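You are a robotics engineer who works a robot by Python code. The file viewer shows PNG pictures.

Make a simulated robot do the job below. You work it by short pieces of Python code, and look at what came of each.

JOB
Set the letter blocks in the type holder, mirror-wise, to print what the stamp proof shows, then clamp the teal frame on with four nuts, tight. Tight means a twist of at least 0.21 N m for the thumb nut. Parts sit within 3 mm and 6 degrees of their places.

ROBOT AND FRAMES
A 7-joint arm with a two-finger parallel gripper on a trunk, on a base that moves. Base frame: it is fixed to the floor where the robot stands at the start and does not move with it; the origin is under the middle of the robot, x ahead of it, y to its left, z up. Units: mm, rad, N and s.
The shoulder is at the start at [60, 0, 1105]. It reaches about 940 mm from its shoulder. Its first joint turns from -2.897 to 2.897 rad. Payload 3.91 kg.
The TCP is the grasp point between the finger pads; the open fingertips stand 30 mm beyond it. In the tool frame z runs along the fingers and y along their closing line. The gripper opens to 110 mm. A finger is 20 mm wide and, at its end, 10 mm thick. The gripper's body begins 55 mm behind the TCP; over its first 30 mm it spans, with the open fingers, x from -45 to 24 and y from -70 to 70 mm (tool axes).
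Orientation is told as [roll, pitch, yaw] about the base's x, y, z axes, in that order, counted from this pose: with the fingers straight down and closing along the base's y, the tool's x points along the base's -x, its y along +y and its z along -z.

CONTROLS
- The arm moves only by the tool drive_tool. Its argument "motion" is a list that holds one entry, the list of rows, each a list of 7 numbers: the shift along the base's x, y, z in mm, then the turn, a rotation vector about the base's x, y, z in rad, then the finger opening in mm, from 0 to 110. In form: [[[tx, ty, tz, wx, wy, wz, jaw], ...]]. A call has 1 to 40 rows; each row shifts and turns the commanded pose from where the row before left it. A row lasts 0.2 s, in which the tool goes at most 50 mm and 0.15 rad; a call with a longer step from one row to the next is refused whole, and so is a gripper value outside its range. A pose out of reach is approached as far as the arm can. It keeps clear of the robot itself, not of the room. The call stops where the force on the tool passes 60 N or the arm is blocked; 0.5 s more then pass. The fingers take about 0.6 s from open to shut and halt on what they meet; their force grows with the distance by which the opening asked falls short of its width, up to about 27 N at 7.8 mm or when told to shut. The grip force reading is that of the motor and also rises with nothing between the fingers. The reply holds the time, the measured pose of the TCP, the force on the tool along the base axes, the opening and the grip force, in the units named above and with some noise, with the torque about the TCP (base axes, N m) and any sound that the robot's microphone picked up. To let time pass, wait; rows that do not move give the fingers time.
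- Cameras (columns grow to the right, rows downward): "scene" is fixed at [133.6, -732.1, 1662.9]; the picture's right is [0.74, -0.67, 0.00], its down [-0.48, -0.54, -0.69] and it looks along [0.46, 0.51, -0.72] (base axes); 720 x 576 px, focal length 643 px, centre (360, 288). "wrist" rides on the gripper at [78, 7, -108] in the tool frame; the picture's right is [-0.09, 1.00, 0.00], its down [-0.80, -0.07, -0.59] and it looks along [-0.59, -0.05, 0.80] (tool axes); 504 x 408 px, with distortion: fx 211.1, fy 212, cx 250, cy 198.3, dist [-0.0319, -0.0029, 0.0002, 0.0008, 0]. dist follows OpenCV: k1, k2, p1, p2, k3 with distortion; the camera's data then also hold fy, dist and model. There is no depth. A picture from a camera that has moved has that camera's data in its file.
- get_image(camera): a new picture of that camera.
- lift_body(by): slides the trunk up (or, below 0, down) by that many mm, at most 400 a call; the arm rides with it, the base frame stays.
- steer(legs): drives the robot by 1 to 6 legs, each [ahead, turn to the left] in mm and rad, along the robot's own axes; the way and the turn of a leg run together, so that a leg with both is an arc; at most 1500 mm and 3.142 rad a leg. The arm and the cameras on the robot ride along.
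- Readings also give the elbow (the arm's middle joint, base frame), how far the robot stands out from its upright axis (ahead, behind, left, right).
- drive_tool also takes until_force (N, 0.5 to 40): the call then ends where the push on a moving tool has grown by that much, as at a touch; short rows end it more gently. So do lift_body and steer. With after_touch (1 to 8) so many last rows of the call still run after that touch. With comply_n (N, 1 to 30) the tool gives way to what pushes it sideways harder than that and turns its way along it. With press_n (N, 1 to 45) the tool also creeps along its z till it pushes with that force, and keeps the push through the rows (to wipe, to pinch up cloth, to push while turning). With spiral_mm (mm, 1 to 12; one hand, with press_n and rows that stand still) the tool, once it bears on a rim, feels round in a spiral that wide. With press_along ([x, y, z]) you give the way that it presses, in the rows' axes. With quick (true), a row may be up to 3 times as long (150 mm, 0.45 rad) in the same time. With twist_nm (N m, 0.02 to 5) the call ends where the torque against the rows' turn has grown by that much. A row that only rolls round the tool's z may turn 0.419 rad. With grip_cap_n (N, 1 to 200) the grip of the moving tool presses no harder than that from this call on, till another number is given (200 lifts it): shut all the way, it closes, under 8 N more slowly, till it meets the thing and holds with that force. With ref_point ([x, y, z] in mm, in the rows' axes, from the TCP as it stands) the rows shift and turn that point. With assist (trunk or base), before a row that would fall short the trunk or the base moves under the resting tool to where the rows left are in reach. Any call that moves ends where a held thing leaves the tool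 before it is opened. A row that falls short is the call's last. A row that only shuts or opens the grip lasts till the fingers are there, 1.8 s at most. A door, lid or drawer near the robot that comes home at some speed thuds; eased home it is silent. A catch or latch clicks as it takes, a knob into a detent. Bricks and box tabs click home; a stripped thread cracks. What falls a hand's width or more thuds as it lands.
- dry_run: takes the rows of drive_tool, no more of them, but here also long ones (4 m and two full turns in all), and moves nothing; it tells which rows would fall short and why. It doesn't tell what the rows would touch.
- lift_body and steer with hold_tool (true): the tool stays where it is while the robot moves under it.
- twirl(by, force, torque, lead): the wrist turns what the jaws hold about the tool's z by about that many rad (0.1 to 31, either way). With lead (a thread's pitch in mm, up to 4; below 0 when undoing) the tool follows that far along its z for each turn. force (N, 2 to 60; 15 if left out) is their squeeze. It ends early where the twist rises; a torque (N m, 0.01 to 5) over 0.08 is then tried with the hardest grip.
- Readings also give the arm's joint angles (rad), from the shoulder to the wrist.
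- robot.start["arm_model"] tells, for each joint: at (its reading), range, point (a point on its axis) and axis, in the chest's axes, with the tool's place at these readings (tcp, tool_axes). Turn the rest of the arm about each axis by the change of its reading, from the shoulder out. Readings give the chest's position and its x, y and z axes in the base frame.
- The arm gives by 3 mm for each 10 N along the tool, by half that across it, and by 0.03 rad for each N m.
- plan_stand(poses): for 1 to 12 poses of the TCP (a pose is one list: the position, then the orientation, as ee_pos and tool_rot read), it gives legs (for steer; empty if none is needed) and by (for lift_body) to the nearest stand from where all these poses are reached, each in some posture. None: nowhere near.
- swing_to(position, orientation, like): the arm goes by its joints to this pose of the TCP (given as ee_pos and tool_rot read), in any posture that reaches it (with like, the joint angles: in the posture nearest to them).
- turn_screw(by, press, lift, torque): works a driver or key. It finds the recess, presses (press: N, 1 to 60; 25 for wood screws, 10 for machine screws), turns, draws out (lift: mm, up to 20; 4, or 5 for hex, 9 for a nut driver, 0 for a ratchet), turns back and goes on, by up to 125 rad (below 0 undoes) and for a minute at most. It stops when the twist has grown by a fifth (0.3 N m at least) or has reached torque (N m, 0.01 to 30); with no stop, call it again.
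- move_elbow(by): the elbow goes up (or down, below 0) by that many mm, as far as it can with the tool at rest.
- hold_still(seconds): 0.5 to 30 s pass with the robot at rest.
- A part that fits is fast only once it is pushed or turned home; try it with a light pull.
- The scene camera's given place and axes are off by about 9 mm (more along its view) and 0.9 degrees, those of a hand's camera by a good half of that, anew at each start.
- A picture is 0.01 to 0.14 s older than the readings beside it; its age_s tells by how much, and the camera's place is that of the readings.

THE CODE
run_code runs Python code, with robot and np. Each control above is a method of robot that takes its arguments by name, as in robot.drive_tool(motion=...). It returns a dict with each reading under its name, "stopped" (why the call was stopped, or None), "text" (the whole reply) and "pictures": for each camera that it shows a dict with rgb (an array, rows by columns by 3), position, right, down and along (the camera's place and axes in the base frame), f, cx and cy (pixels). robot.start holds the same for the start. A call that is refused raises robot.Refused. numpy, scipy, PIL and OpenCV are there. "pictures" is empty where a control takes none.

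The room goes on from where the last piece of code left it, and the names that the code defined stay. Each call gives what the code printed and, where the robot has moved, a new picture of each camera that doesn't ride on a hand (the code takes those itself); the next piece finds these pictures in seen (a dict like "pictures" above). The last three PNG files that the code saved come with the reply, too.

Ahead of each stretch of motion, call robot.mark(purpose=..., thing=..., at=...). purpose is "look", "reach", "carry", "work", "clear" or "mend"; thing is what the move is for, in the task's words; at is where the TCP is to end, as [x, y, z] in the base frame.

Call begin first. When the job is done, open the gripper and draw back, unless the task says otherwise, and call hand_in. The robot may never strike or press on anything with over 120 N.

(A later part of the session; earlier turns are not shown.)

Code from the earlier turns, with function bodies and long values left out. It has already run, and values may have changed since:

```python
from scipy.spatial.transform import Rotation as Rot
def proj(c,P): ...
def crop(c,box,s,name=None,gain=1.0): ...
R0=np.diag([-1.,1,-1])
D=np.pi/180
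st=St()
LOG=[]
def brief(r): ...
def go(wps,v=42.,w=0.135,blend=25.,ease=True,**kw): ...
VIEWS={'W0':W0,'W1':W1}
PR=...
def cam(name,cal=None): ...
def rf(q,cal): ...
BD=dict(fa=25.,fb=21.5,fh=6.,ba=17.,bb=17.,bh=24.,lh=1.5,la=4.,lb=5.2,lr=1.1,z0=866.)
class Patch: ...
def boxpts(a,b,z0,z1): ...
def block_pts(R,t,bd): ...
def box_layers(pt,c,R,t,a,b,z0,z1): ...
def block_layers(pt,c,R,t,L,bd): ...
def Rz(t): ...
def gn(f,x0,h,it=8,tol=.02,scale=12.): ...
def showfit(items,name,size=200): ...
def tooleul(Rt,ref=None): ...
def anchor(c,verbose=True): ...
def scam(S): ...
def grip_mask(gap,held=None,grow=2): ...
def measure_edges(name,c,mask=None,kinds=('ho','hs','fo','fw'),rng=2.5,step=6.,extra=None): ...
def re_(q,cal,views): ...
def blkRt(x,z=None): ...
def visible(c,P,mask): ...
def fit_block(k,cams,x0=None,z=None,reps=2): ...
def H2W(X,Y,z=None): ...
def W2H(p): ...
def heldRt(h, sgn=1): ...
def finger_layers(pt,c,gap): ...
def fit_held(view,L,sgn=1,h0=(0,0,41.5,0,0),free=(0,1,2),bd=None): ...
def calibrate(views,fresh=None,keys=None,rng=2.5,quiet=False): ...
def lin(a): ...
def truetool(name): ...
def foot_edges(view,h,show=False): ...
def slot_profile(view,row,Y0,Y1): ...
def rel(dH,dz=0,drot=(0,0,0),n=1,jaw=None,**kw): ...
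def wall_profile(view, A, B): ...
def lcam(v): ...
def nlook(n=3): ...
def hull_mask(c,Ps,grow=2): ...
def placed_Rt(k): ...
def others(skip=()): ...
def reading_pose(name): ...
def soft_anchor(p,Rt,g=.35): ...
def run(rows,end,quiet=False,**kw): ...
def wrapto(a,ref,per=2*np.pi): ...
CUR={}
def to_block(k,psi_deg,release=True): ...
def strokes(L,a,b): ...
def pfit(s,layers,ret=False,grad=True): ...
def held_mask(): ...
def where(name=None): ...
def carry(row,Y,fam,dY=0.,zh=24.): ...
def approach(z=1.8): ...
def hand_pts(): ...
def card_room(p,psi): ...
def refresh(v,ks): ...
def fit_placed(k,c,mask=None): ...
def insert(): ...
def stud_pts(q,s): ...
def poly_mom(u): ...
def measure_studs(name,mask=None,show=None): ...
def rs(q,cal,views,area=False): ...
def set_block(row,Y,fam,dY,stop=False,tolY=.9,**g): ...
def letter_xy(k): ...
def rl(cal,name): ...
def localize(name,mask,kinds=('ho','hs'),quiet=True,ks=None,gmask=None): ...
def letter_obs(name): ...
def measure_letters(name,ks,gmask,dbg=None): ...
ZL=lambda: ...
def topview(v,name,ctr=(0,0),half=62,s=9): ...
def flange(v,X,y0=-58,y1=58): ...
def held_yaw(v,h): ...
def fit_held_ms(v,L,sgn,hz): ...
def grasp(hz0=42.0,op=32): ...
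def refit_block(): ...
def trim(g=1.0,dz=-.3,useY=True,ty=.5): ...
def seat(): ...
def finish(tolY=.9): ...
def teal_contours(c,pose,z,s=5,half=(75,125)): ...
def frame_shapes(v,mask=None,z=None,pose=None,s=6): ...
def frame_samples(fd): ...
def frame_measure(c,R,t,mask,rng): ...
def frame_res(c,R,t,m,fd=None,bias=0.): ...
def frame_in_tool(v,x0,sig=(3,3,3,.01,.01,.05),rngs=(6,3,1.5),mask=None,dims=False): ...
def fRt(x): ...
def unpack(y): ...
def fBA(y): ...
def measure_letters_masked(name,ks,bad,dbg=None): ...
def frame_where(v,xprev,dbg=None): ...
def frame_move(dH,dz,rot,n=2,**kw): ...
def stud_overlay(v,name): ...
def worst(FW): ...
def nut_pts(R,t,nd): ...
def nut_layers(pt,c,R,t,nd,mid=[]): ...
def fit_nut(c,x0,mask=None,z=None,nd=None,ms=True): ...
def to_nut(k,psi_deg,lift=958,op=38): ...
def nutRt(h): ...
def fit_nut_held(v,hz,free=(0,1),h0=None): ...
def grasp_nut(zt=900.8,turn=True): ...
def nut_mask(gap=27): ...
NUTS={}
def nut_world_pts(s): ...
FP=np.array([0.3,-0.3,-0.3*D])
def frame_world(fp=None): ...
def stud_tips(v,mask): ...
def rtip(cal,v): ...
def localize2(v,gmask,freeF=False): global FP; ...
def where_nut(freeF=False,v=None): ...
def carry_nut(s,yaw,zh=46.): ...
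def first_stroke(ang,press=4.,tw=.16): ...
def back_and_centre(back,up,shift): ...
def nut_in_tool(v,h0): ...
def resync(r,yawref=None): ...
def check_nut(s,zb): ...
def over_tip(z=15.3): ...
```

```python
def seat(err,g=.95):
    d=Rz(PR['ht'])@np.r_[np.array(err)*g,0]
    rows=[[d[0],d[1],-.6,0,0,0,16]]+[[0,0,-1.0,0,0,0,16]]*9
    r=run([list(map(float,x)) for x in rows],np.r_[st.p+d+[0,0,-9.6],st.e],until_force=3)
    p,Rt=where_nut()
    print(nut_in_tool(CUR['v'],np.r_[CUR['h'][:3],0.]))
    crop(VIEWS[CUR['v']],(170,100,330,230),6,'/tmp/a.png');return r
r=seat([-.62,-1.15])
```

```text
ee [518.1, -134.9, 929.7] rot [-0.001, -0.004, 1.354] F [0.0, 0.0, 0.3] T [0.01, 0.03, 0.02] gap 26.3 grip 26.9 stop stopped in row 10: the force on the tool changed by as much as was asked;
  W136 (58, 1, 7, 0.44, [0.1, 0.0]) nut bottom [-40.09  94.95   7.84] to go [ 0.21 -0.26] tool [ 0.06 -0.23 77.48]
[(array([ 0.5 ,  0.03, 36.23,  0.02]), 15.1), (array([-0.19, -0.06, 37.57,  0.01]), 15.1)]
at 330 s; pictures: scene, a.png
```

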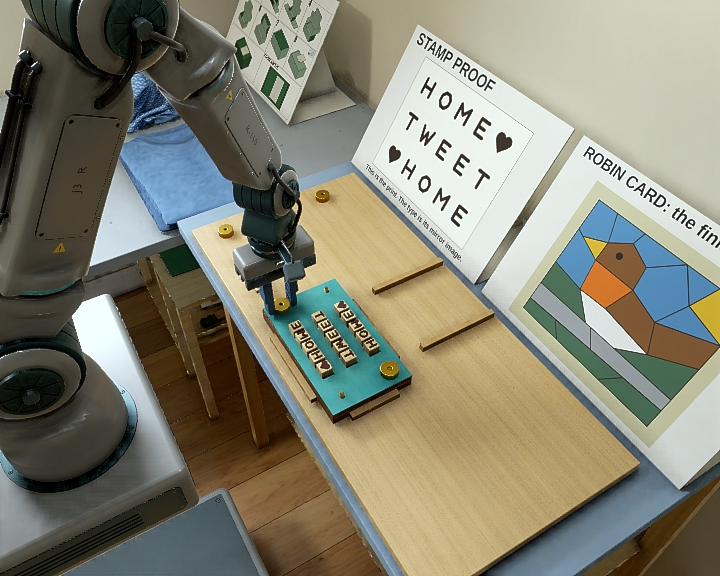

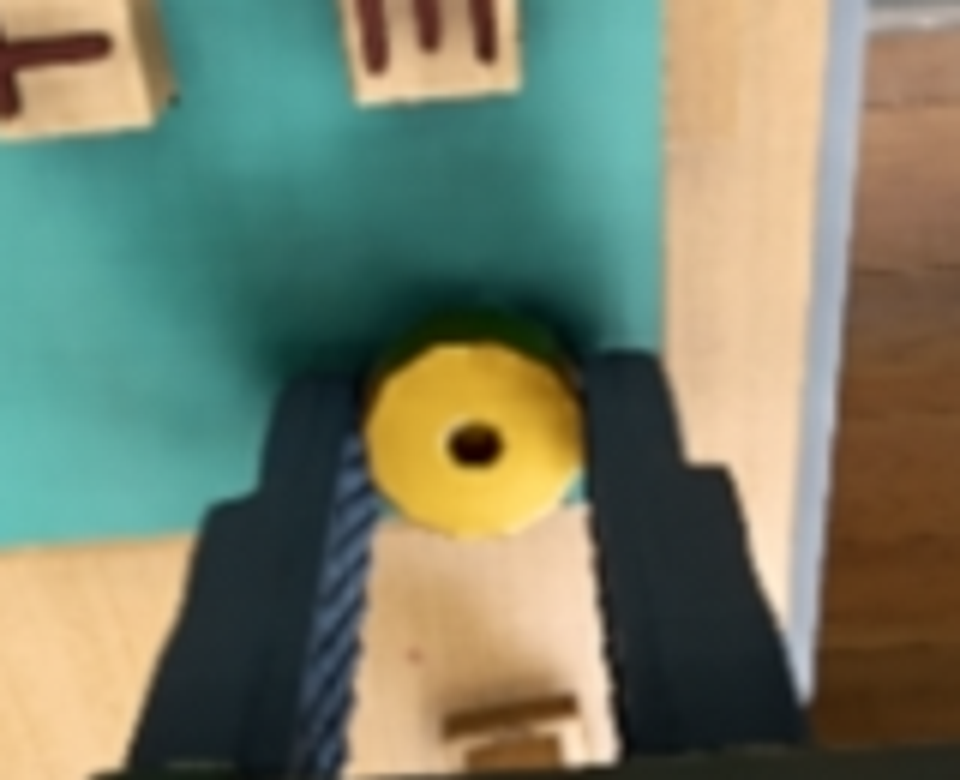

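```python
s=CUR['s'];room=st.r["joints allow a turn about the tool's z of"];print(room)
ang=min(room[0]-.45,6.0)
r,e0=first_stroke(ang);print(r['text']);resync(r,e0-ang)
p,Rt=where_nut()
print(nut_in_tool(CUR['v'],np.r_[CUR['h'][:3],0.]))
crop(VIEWS[CUR['v']],(100,60,400,260),4,'/tmp/a.png')
```

```text
[5.411, -2.793]
clock: 333.1
ee_pos: [516.2, -134.8, 929.1]
tool_rot: [0.001, -0.006, 2.679]
contact_force: [-3.2, 0.6, 3.6]
ft_torque: [-0.02, 0.04, 0.0]
finger_gap: 26.3
grip_force: 26.9
joint angles: [-1.044, 0.572, -0.895, 2.36, 0.871, 0.588, 2.834]
elbow: [346.2, -8.3, 1414.5]
joints allow a turn about the tool's z of: [0.524, -6.283]
trunk travel left (down, up): [-550.0, 60.0]
robot x, y, heading: [114.0, -137.0, -0.22]
stands out: [495.0, 250.0, 258.0, 258.0]
chest position: [111.9, -140.2, 1106.3]
chest axes: [[0.9757, -0.219, 0.0005], [0.219, 0.9757, -0.0001], [-0.0004, 0.0002, 1.0]]
  W137 (54, 1, 10, 0.6, [-0.6, 0.1]) nut bottom [-40.45  94.67   6.66] to go [0.57 0.02] tool [   0.06   -0.24 -206.47]
[(array([ 0.54, -0.46, 36.23,  0.01]), 16.4), (array([-0.01, -0.53, 37.25,  0.01]), 15.9)]
at 333 s; pictures: scene, a.png
```

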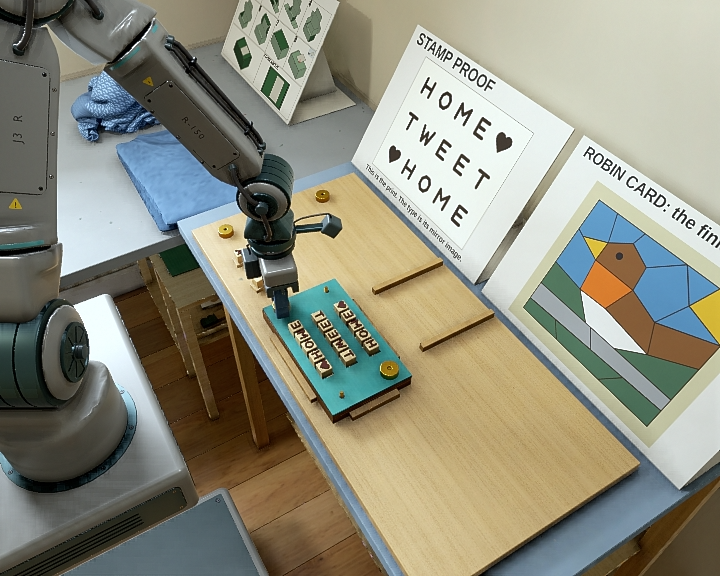

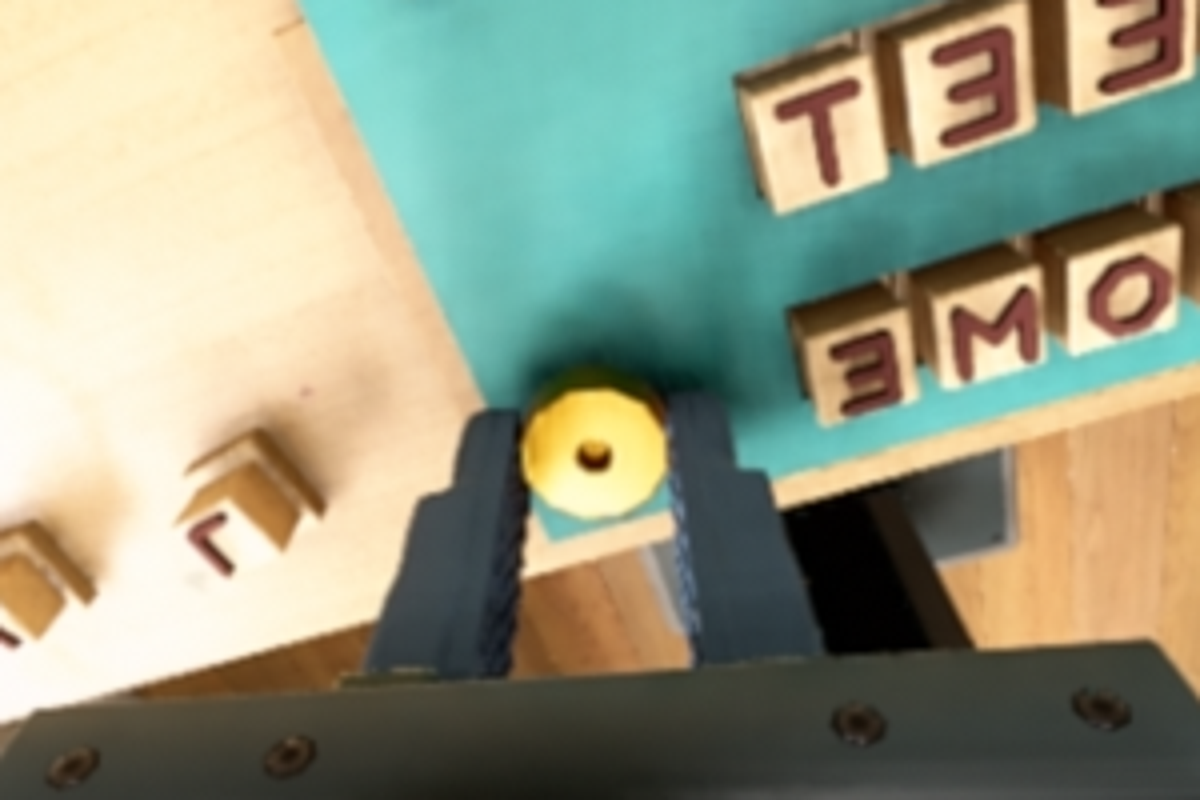

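```python
def tw(by=25,force=20,lead=1.3):
    r=robot.twirl(by=by,force=force,torque=0.30,lead=lead);LOG.append(r['text'])
    print(brief(r),'| clock',r['clock'],'rolled',r.get('fingers rolled'),'strokes',r.get('strokes'),[k for k in r if 'sound' in k or 'heard' in k],r['text'].split('\n')[-1])
    resync(r);st.jaw=r['finger_gap'];print(st.e/D,r['joint angles']);return r
r=tw()
v,p,Rt,y=check_nut(s,3.9)
```

```text
ee [517.6, -134.0, 925.1] rot [-0.002, 0.009, 2.488] F [0.2, 0.7, -0.8] T [-0.01, 0.03, 0.02] gap 41.1 grip 0.0 stop None | clock 394.9 rolled 19.024 strokes 7 [] strokes: 7
[  -0.11    0.52 -217.45] [-1.066, 0.592, -0.916, 2.367, 0.922, 0.581, 2.988]
W138 (57, 1, 8, 0.71, [-0.2, 0.5]) tips [-39.3   94.57   7.41] [ -0.04   0.7  142.58] expected [-0.62  0.14 35.71]
[(array([-0.83, -0.13, 35.71,  0.02]), 17.9), (array([-1.39, -0.2 , 36.79,  0.02]), 17.7)]
nut bottom z 4.56 angle 21.9 rms 18.5
at 395 s; pictures: scene, a.png
```

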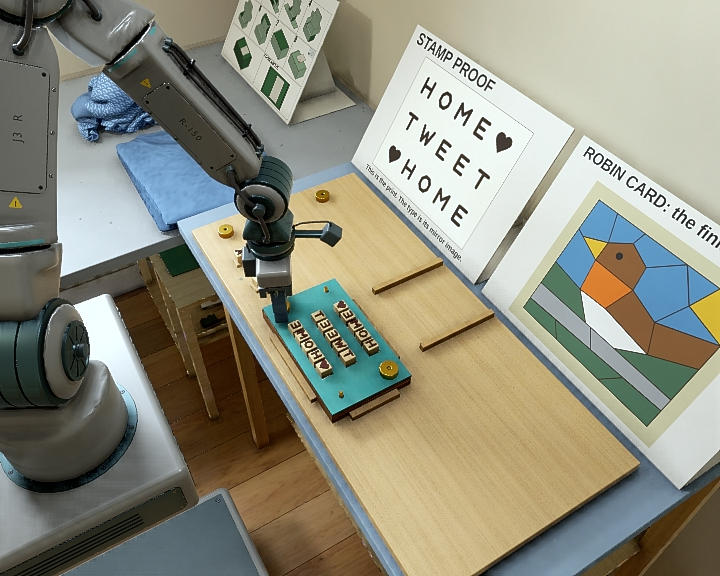

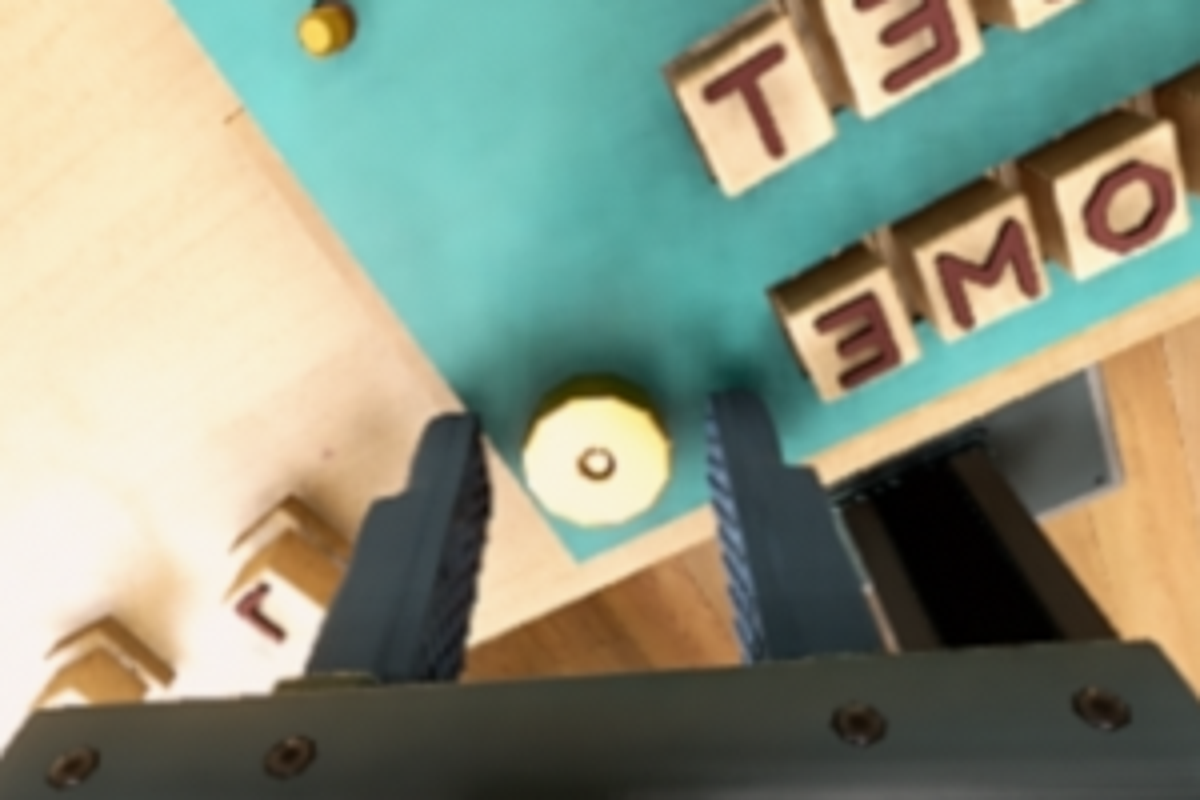

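```python
r=tw(by=12,force=20,lead=1.2)
v,p,Rt,y=check_nut(s,3.9)
```

```text
ee [519.3, -134.7, 923.3] rot [-0.004, 0.003, 0.434] F [0.7, 0.7, 0.4] T [0.01, 0.03, -0.01] gap 42.0 grip 0.1 stop the twist at the wrist rose to the torque asked for | clock 432.3 rolled 4.084 strokes 5 [] stopped: the twist at the wrist rose to the torque asked for
[-0.23  0.17 24.87] [-0.154, 0.408, 0.136, 2.356, -0.154, 0.386, -0.234]
W139 (43, 0, 15, 0.61, []) tips [-40.61  94.74   6.33] [-0.35  0.2  25.05] expected [-0.55 -0.46 34.63]
[(array([-0.6 , -0.17, 34.63,  0.36]), 14.0), (array([-0.74, -0.2 , 34.9 ,  0.36]), 14.0)]
nut bottom z 3.99 angle 1.9 rms 14.1
at 432 s; pictures: scene, a.png
```

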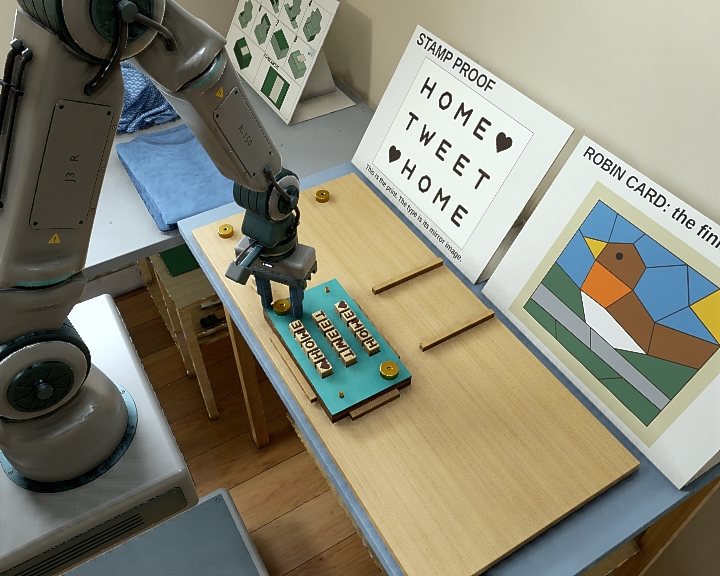

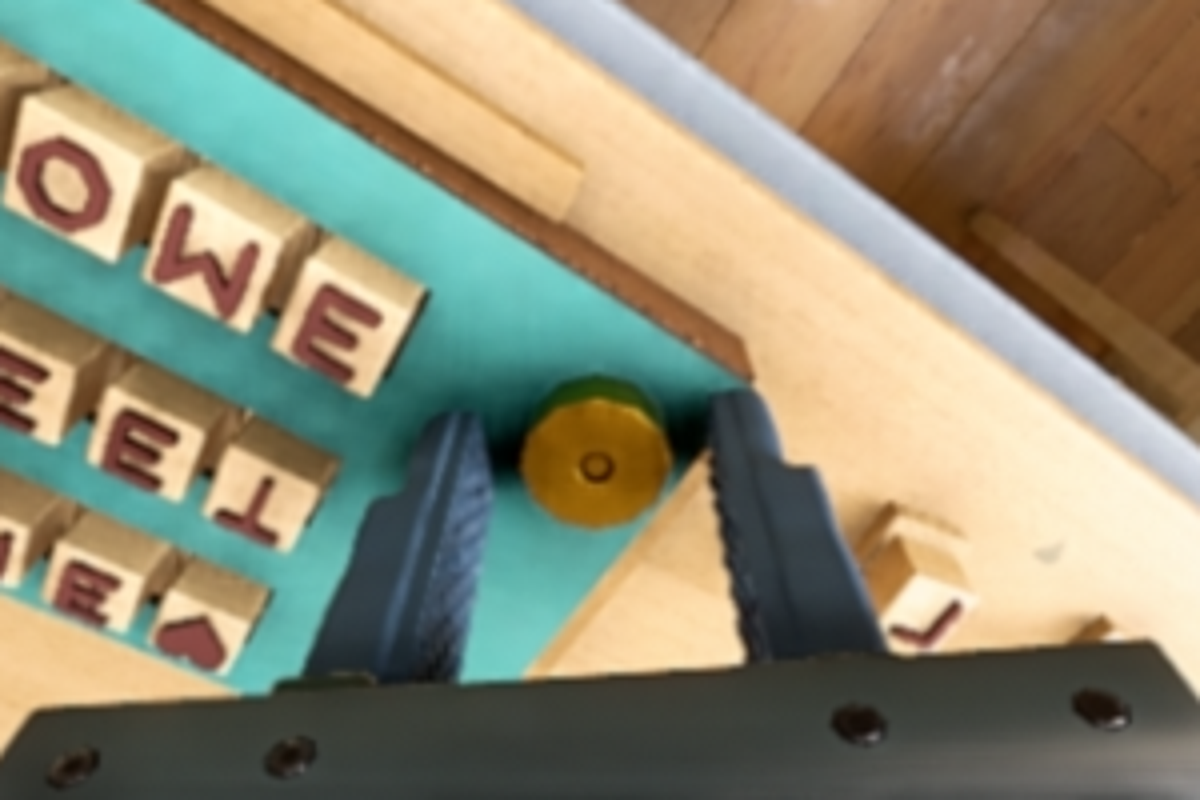

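```python
NUTS[(-1,1)]=3.9
v=to_nut('A',17,lift=953)
q=CUR['ppre'];Rt=reading_pose(v)[1];print('nut in tool',Rt.T@(np.r_[CUR['x'][:2],BD['z0']]-q))
crop(VIEWS[v],(100,40,400,260),4,'/tmp/a.png')
```

```text
ee [575.9, 99.6, 920.8] rot [-0.002, 0.001, 0.294] F [-0.3, -0.6, -0.8] T [0.0, 0.01, -0.01] gap 37.8 grip 0.0 stop None
A W140 fit [575.4  100.74] moved [ 1.83 -0.96] -0.5 rms 11.8 psi 16.8 True
nut in tool [ 1.01  0.91 55.69]
at 435 s; pictures: scene, a.png
```

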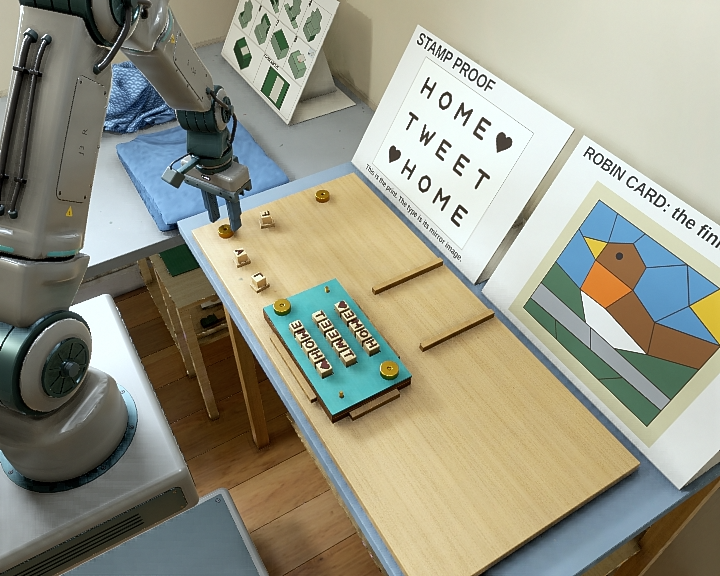

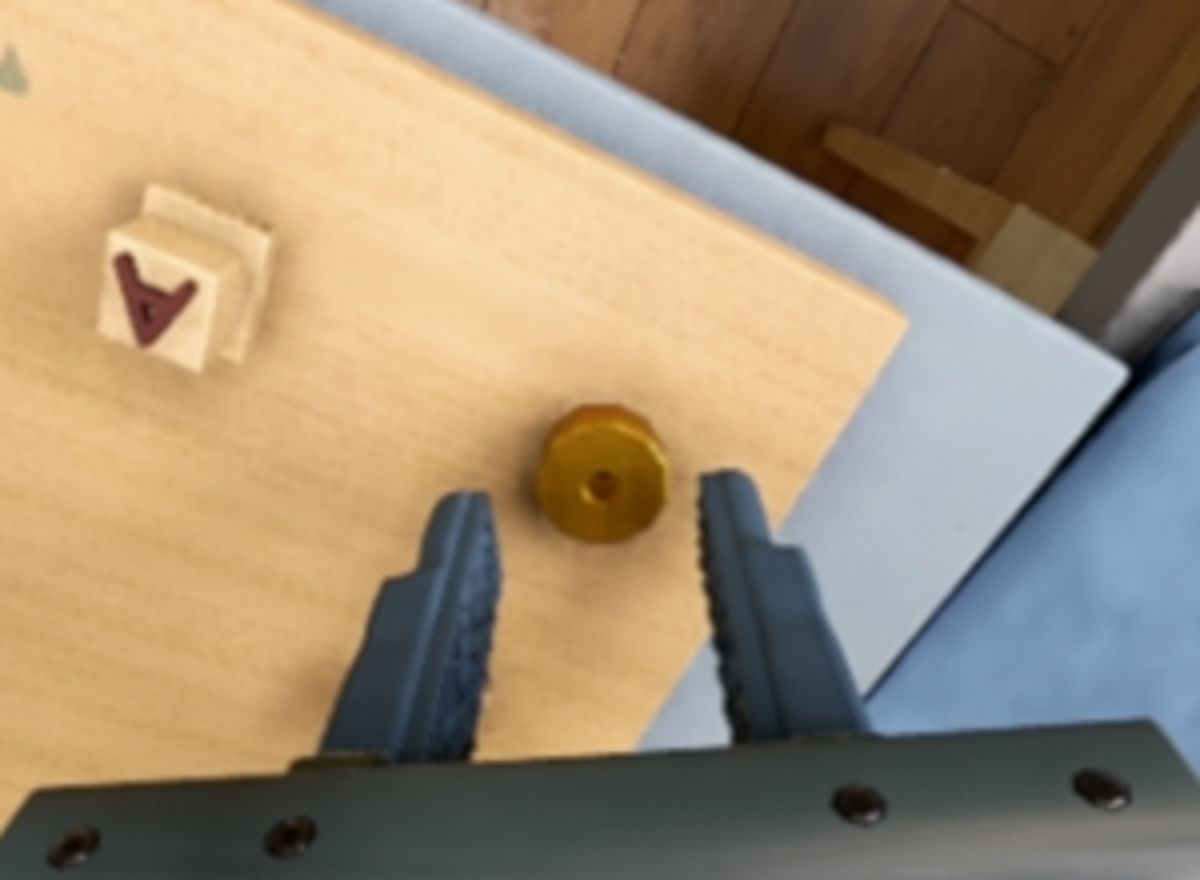

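```python
grasp_nut(zt=901.6)
o=nut_in_tool(CUR['gv'],np.r_[CUR['h'][:3],0.]);print(o)
crop(VIEWS[CUR['gv']],(170,100,330,230),5,'/tmp/b.png')
assert abs(CUR['h'][0])<2.5 and o[0][1]<20 and st.r['finger_gap']>25
carry_nut((1,1),77.75*D,zh=21.)
print(nut_in_tool(CUR['v'],np.r_[CUR['h'][:3],0.]))
crop(VIEWS[CUR['v']],(60,0,440,260),3,'/tmp/a.png')
```

```text
ee [573.3, 101.8, 902.1] rot [-0.003, 0.0, 0.286] F [1.0, 0.3, 0.5] T [-0.04, 0.0, 0.0] gap 37.8 grip 0.1 stop None
  ee [573.5, 101.9, 902.2] rot [-0.003, 0.0, 0.286] F [-0.6, -0.1, 0.3] T [-0.02, 0.02, 0.01] gap 26.5 grip 27.0 stop None
 held [-0.32 -0.35 36.37  0.  ] 12.0 z free [-0.84 -0.36 37.33  0.  ]
[(array([-0.32, -0.35, 36.37,  0.03]), 12.1), (array([-0.89, -0.38, 37.41,  0.03]), 12.1)]
  ee [595.4, -156.2, 942.8] rot [0.002, 0.001, 1.353] F [-0.2, -0.6, -0.4] T [-0.02, -0.03, -0.01] gap 26.5 grip 27.1 stop None
  W142 (46, 0, 7, 0.56, []) nut bottom [39.04 90.84 21.36] to go [0.84 3.85] tool [ 0.19  0.13 77.65]
[ 0.03 -1.  ] -0.4715653087093649
[(array([-0.49,  0.13, 36.37,  0.03]), 13.9), (array([-2.22, -0.11, 39.8 ,  0.04]), 13.6)]
at 439 s; pictures: scene, b.png, a.png
```

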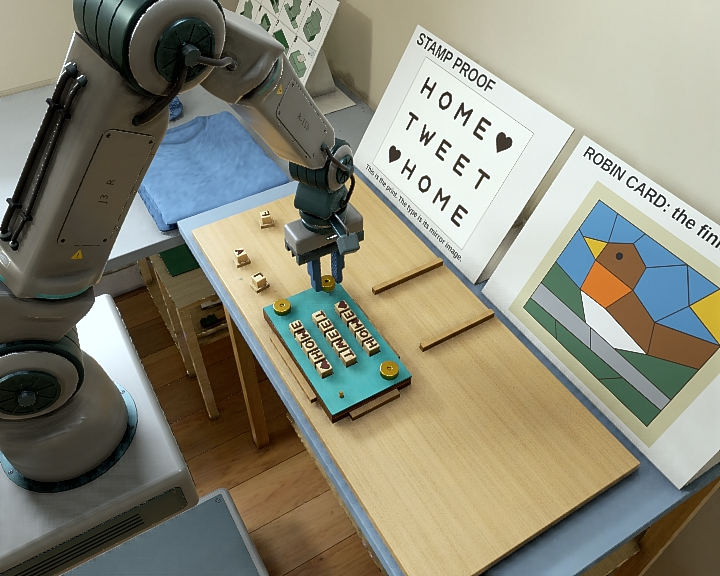

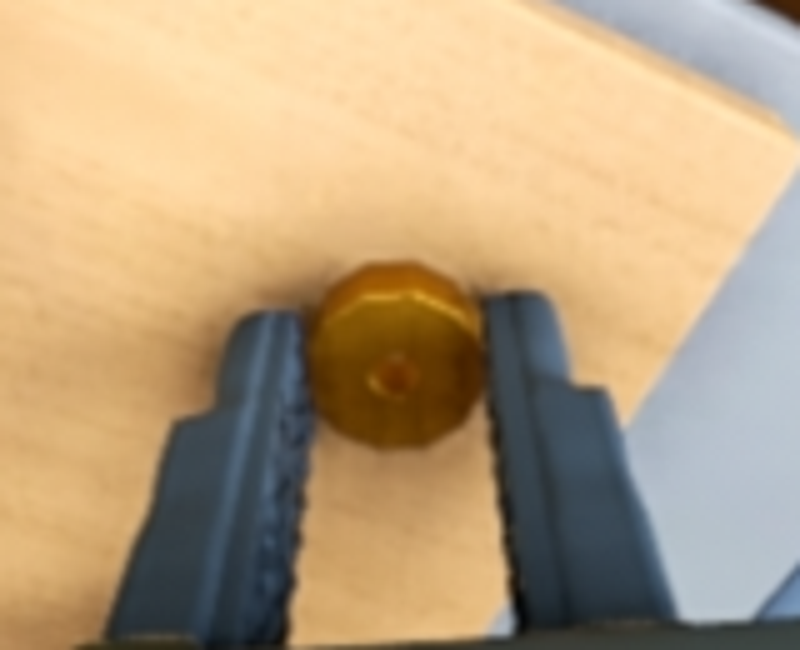

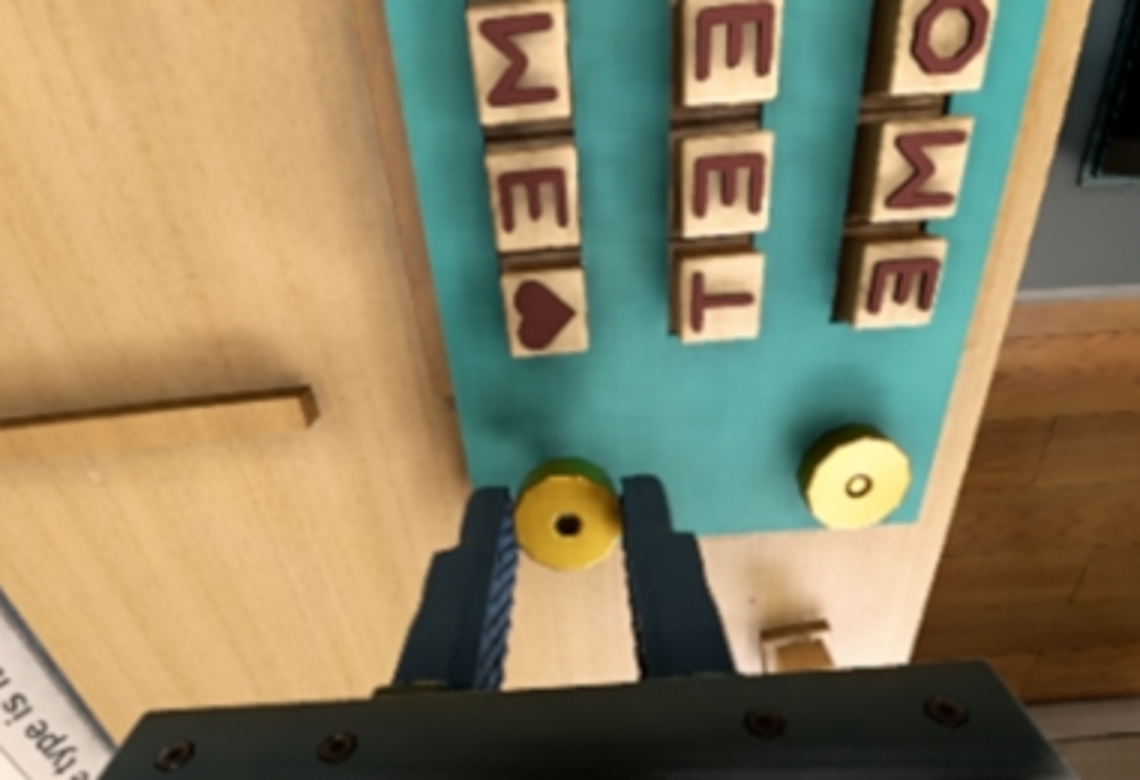

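```python
def anchor_nuts(v):
    c=cam(v);out={}
    for s_ in NUTS:
        A=H2W(s_[0]*PR['ux'],s_[1]*PR['uy'],PR['hz']+3.9);u=proj(c,A[None])[0]
        if not(30<u[0]<474 and 25<u[1]<205): continue
        y,e,it=fit_nut(c,np.r_[A[:2],0],nut_mask(st.r['finger_gap']),z=A[2])
        out[s_]=(W2H(np.r_[y[:2],A[2]])[:2]-W2H(A)[:2],round(e,1))
    return out
print(anchor_nuts(CUR['v']))
for vv in ['W135','W136']: print(vv,anchor_nuts(vv).get((1,-1)))
```

```text
{(-1, 1): (array([-0.2,  0.9]), 18.8)}
W135 None
W136 None
at 439 s; pictures: none, as the robot has not moved
```

```python
CUR['h']=np.array([-.45,.08,36.4,0.03])
p,Rt=where_nut(False,CUR['v'])
CUR['err']=CUR['err']*.9
over_tip();print(anchor_nuts(CUR['v']))
```

```text
W142 (47, 0, 7, 0.52, []) nut bottom [38.61 90.98 21.33] to go [1.28 3.71] tool [ 0.19  0.12 77.66]
  ee [597.6, -153.2, 937.1] rot [0.004, 0.001, 1.35] F [0.7, -0.1, -1.6] T [-0.01, 0.01, 0.0] gap 26.5 grip 27.0 stop None
  W143 (48, 0, 6, 0.42, []) nut bottom [39.07 94.77 14.97] to go [ 0.81 -0.08] tool [ 0.19  0.13 77.6 ]
[-0.   -0.93] -0.4840313901847229
[(array([-0.45,  0.14, 36.4 ,  0.03]), 15.5), (array([-2.22, -0.08, 39.85,  0.04]), 15.2)]
{(-1, 1): (array([-0.29,  0.88]), 18.6)}
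at 441 s; pictures: scene, a.png
```

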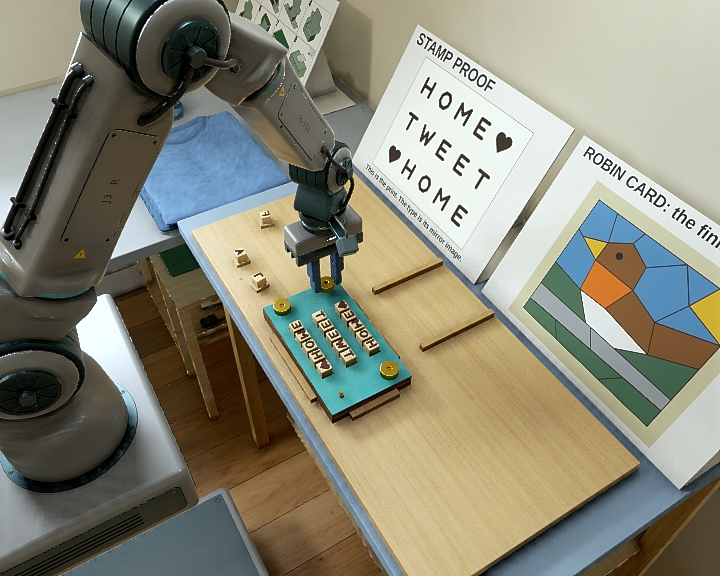

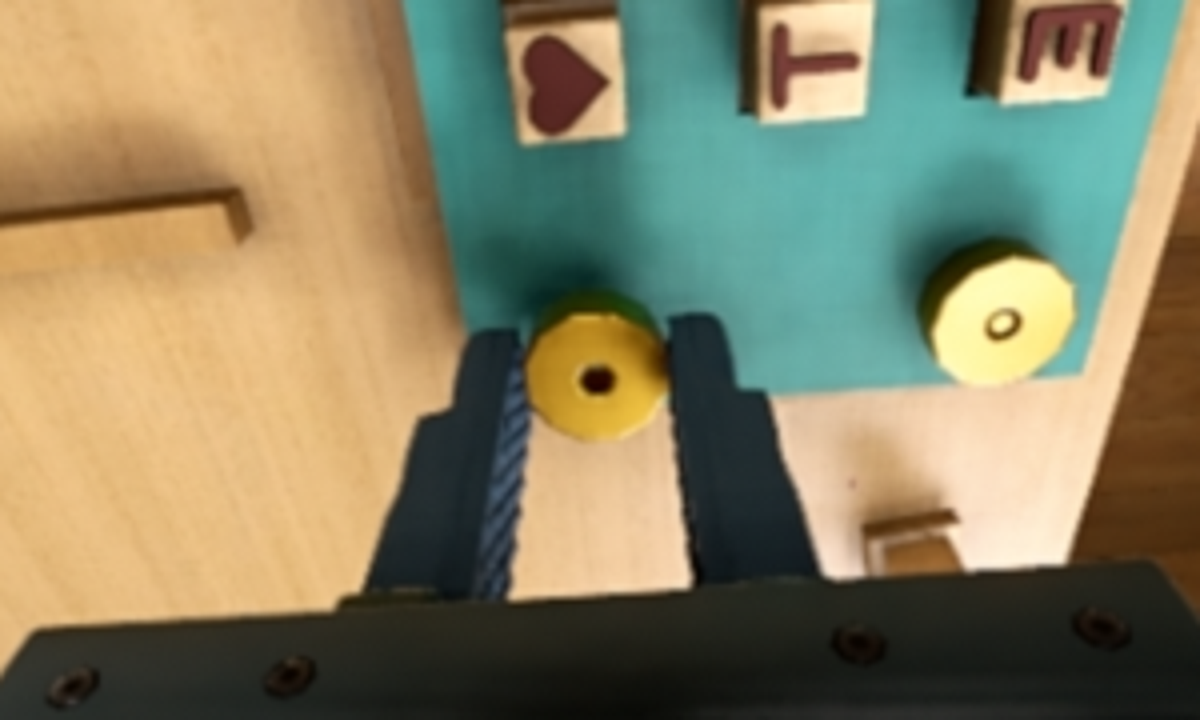

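```python
r=seat([.75,.05])
```

```text
ee [598.4, -151.4, 929.6] rot [0.004, 0.003, 1.352] F [-0.6, -0.3, -0.1] T [-0.02, 0.06, -0.01] gap 26.5 grip 26.7 stop stopped in row 9: the force on the tool changed by as much as was aske
  W144 (45, 0, 6, 0.53, []) nut bottom [39.58 94.99  8.77] to go [ 0.31 -0.3 ] tool [ 0.22  0.11 77.6 ]
[(array([-0.29,  0.2 , 36.4 ,  0.02]), 15.7), (array([-1.81,  0.01, 39.3 ,  0.02]), 15.6)]
at 443 s; pictures: scene, a.png
```

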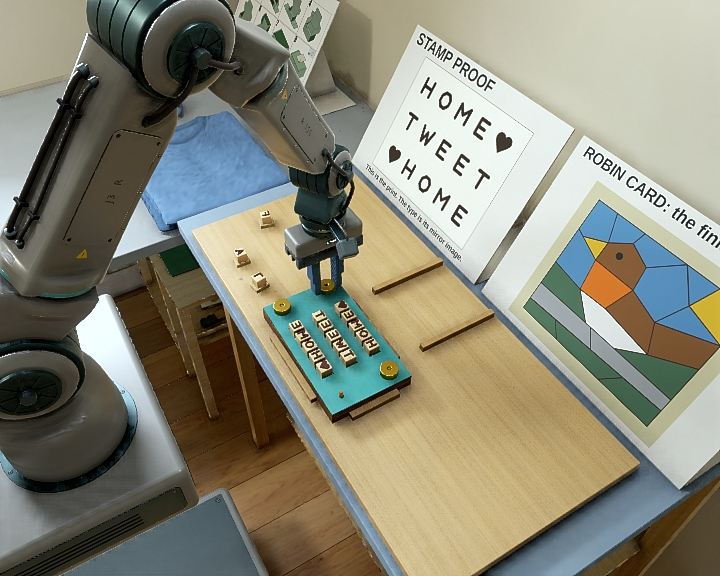

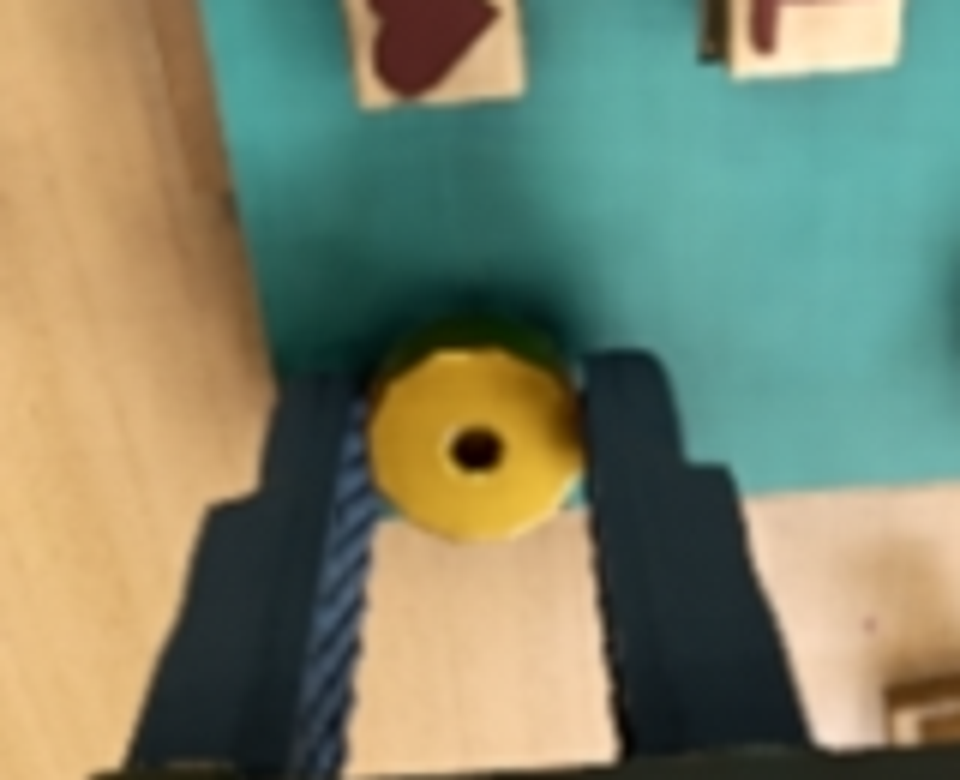

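```python
s=CUR['s'];room=st.r["joints allow a turn about the tool's z of"];print(room);z0=CUR['b'][2]
ang=min(room[0]-.45,6.0)
r,e0=first_stroke(ang);print(brief(r));resync(r,e0-ang)
p,Rt=where_nut()
assert r['stopped'] is None and z0-CUR['b'][2]>.4 and abs(r['ft_torque'][2])<.1
r=tw(lead=1.05)
v,p,Rt,y=check_nut(s,4.3)
```

```text
[5.411, -2.618]
ee [597.7, -152.4, 929.4] rot [0.005, -0.003, 2.673] F [-6.1, -2.0, 1.9] T [-0.03, 0.09, 0.02] gap 26.5 grip 27.0 stop None
  W145 (62, 1, 12, 0.58, [-0.2, -1.2]) nut bottom [39.95 94.72  8.15] to go [-0.07 -0.03] tool [   0.32    0.01 -206.63]
ee [597.9, -151.7, 925.9] rot [-0.01, -0.014, 2.668] F [-0.5, -0.2, -0.1] T [-0.01, -0.02, 0.02] gap 41.4 grip 0.0 stop None | clock 509.5 rolled 18.85 strokes 7 [] strokes: 7
[  -0.57   -0.8  -207.13] [-0.887, 0.696, -0.838, 2.103, 0.833, 0.724, 2.885]
W146 (59, 0, 11, 0.48, []) tips [40.18 94.96  9.17] [ -0.48  -0.71 152.87] expected [-0.16  0.38 37.07]
[(array([-0.47, -0.22, 37.07,  0.02]), 18.5), (array([-1.42, -0.33, 38.89,  0.02]), 18.2)]
nut bottom z 4.6 angle 2.6 rms 20.6
at 510 s; pictures: scene, a.png
```

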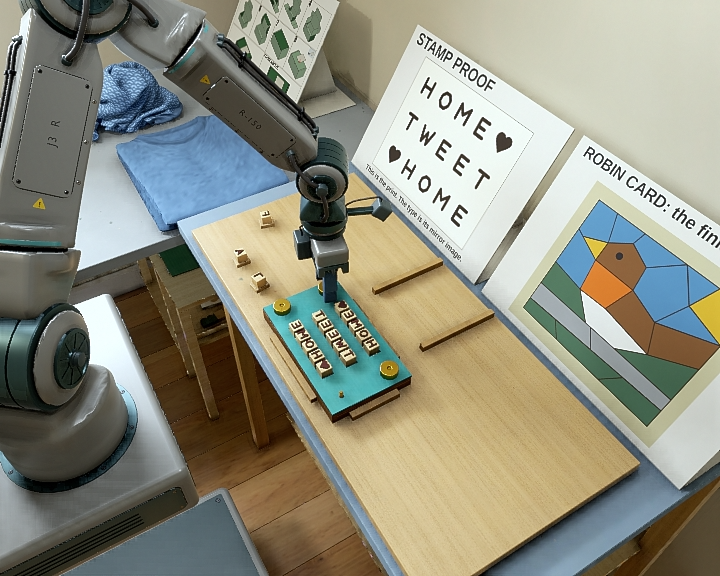

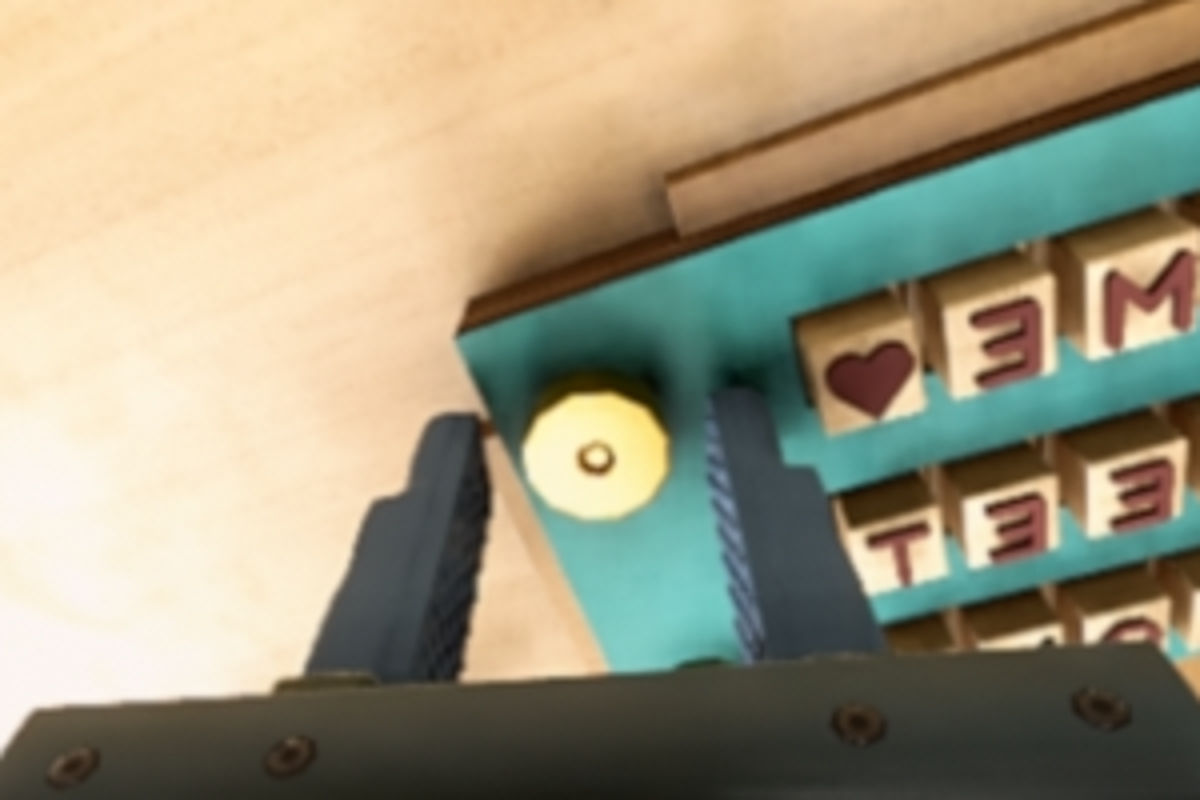

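```python
r=tw(by=12,force=20,lead=1.2)
v,p,Rt,y=check_nut(s,3.9)
```

```text
ee [597.4, -156.4, 925.1] rot [-0.007, 0.015, -2.075] F [-0.7, 0.9, 0.4] T [0.0, -0.01, -0.01] gap 41.7 grip 0.1 stop None | clock 576.9 rolled 10.402 strokes 8 [] strokes: 8
[  -0.4     0.86 -118.89] [-0.593, 0.567, -0.464, 2.107, 0.49, 0.574, 1.625]
W147 (30, 0, 0, 0.21, []) tips [40.67 93.56  8.13] [  -0.46    0.75 -118.73] expected [ 0.8  -1.04 36.45]
[(array([ 1.13, -1.38, 36.45,  0.52]), 13.7), (array([ 2.85, -1.23, 33.3 ,  0.54]), 13.3)]
nut bottom z 3.87 angle 2.2 rms 14.0
at 577 s; pictures: scene, a.png
```

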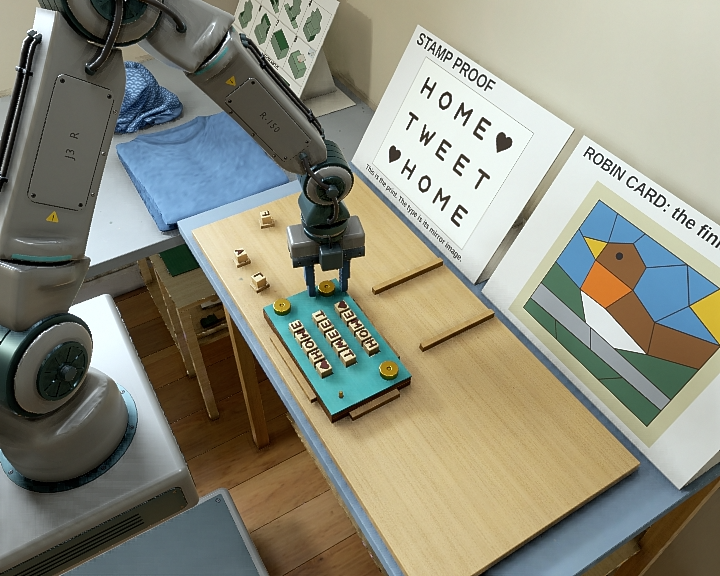

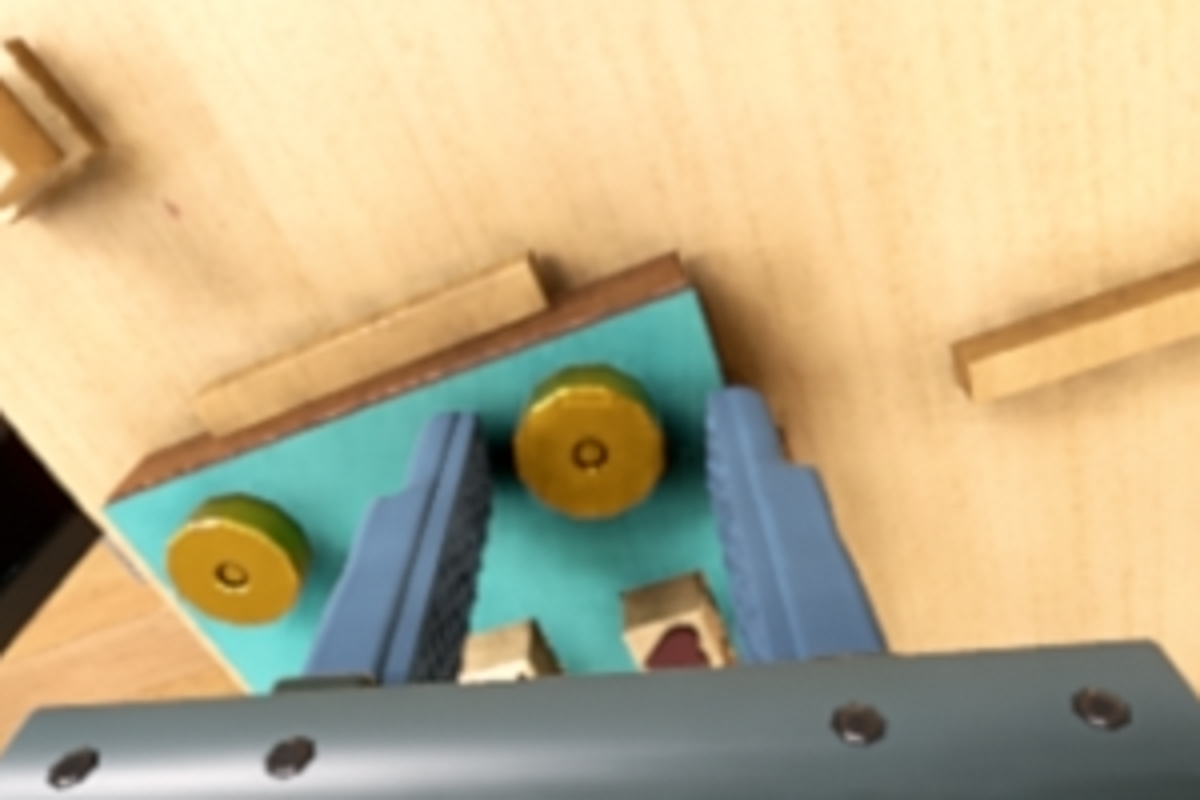

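```python
print(LOG[-1].split('chest axes')[1])
def centre_close(p,Rt,q,hz=35.3,dyaw=0.):
    """q: nut bottom in the tool frame; level the tool, put the nut on its axis, shut"""
    nb=p+Rt@q;e=tooleul(Rt,st.e[2]);R2=Rz(e[2]+dyaw)@R0;d=nb-R2@[0,0,hz]-p
    rv=Rot.from_matrix(R2@Rt.T).as_rotvec();print('shift',d,'turn',rv)
    n=max(1,int(np.ceil(np.linalg.norm(rv)/.14)))
    rows=[[*map(float,d/n),*map(float,rv/n),33] for i in range(n)]+[[0,0,0,0,0,0,14]]
    r=robot.drive_tool(motion=[rows]);LOG.append(r['text']);resync(r,st.e[2]+dyaw);st.jaw=14;print(brief(r));return r
def slow_turn(n=25,step=.03,tw_=.30):
    e0=st.e[2]
    r=robot.drive_tool(motion=[[[0,0,0,0,0,-step,14]]*n],twist_nm=tw_);LOG.append(r['text']);resync(r,e0-n*step/2)
    print(brief(r),'turned',round(e0-st.e[2],3),r['text'].split('chest axes')[1].split('\n')[1:]);return r
robot.mark(purpose="work",thing="thumb nut",at=np.round(st.p,1).tolist())
r=centre_close(p,Rt,np.array([1.0,-1.25,36.45]))
r=slow_turn()
v,p,Rt,y=check_nut(s,3.9)
print([robot.get_image(camera='wrist').get('ft_torque') for i in range(4)])
```

```text
: [[0.9756, -0.2194, -0.0001], [0.2194, 0.9756, -0.0001], [0.0001, 0.0001, 1.0]]
fingers rolled: 10.402
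strokes: 8
shift [-0.64  2.03 -1.12] turn [-0.02 -0.   -0.  ]
ee [597.5, -154.8, 925.4] rot [0.003, -0.003, -2.079] F [0.4, -0.5, 3.7] T [-0.04, -0.08, -0.03] gap 26.4 grip 27.3 stop None
ee [597.9, -153.3, 924.5] rot [0.005, -0.002, -2.147] F [0.5, -0.5, 0.1] T [0.08, 0.11, -0.04] gap 26.4 grip 26.7 stop stopped in row 3: the torque grew by the amount asked; the commanded pose is now the measured one turned 0.068 ['stopped in row 3: the torque grew by the amount asked; the commanded pose is now the measured one']
W148 (29, 0, 0, 0.26, []) tips [40.04 95.07  8.05] [   0.3    -0.28 -122.76] expected [-0.4  -0.03 36.34]
[(array([-0.46, -0.23, 36.34,  0.45]), 12.2), (array([-0.81, -0.28, 37.  ,  0.45]), 12.3)]
nut bottom z 4.02 angle 1.5 rms 12.5
[None, None, None, None]
at 579 s; pictures: scene, a.png
```

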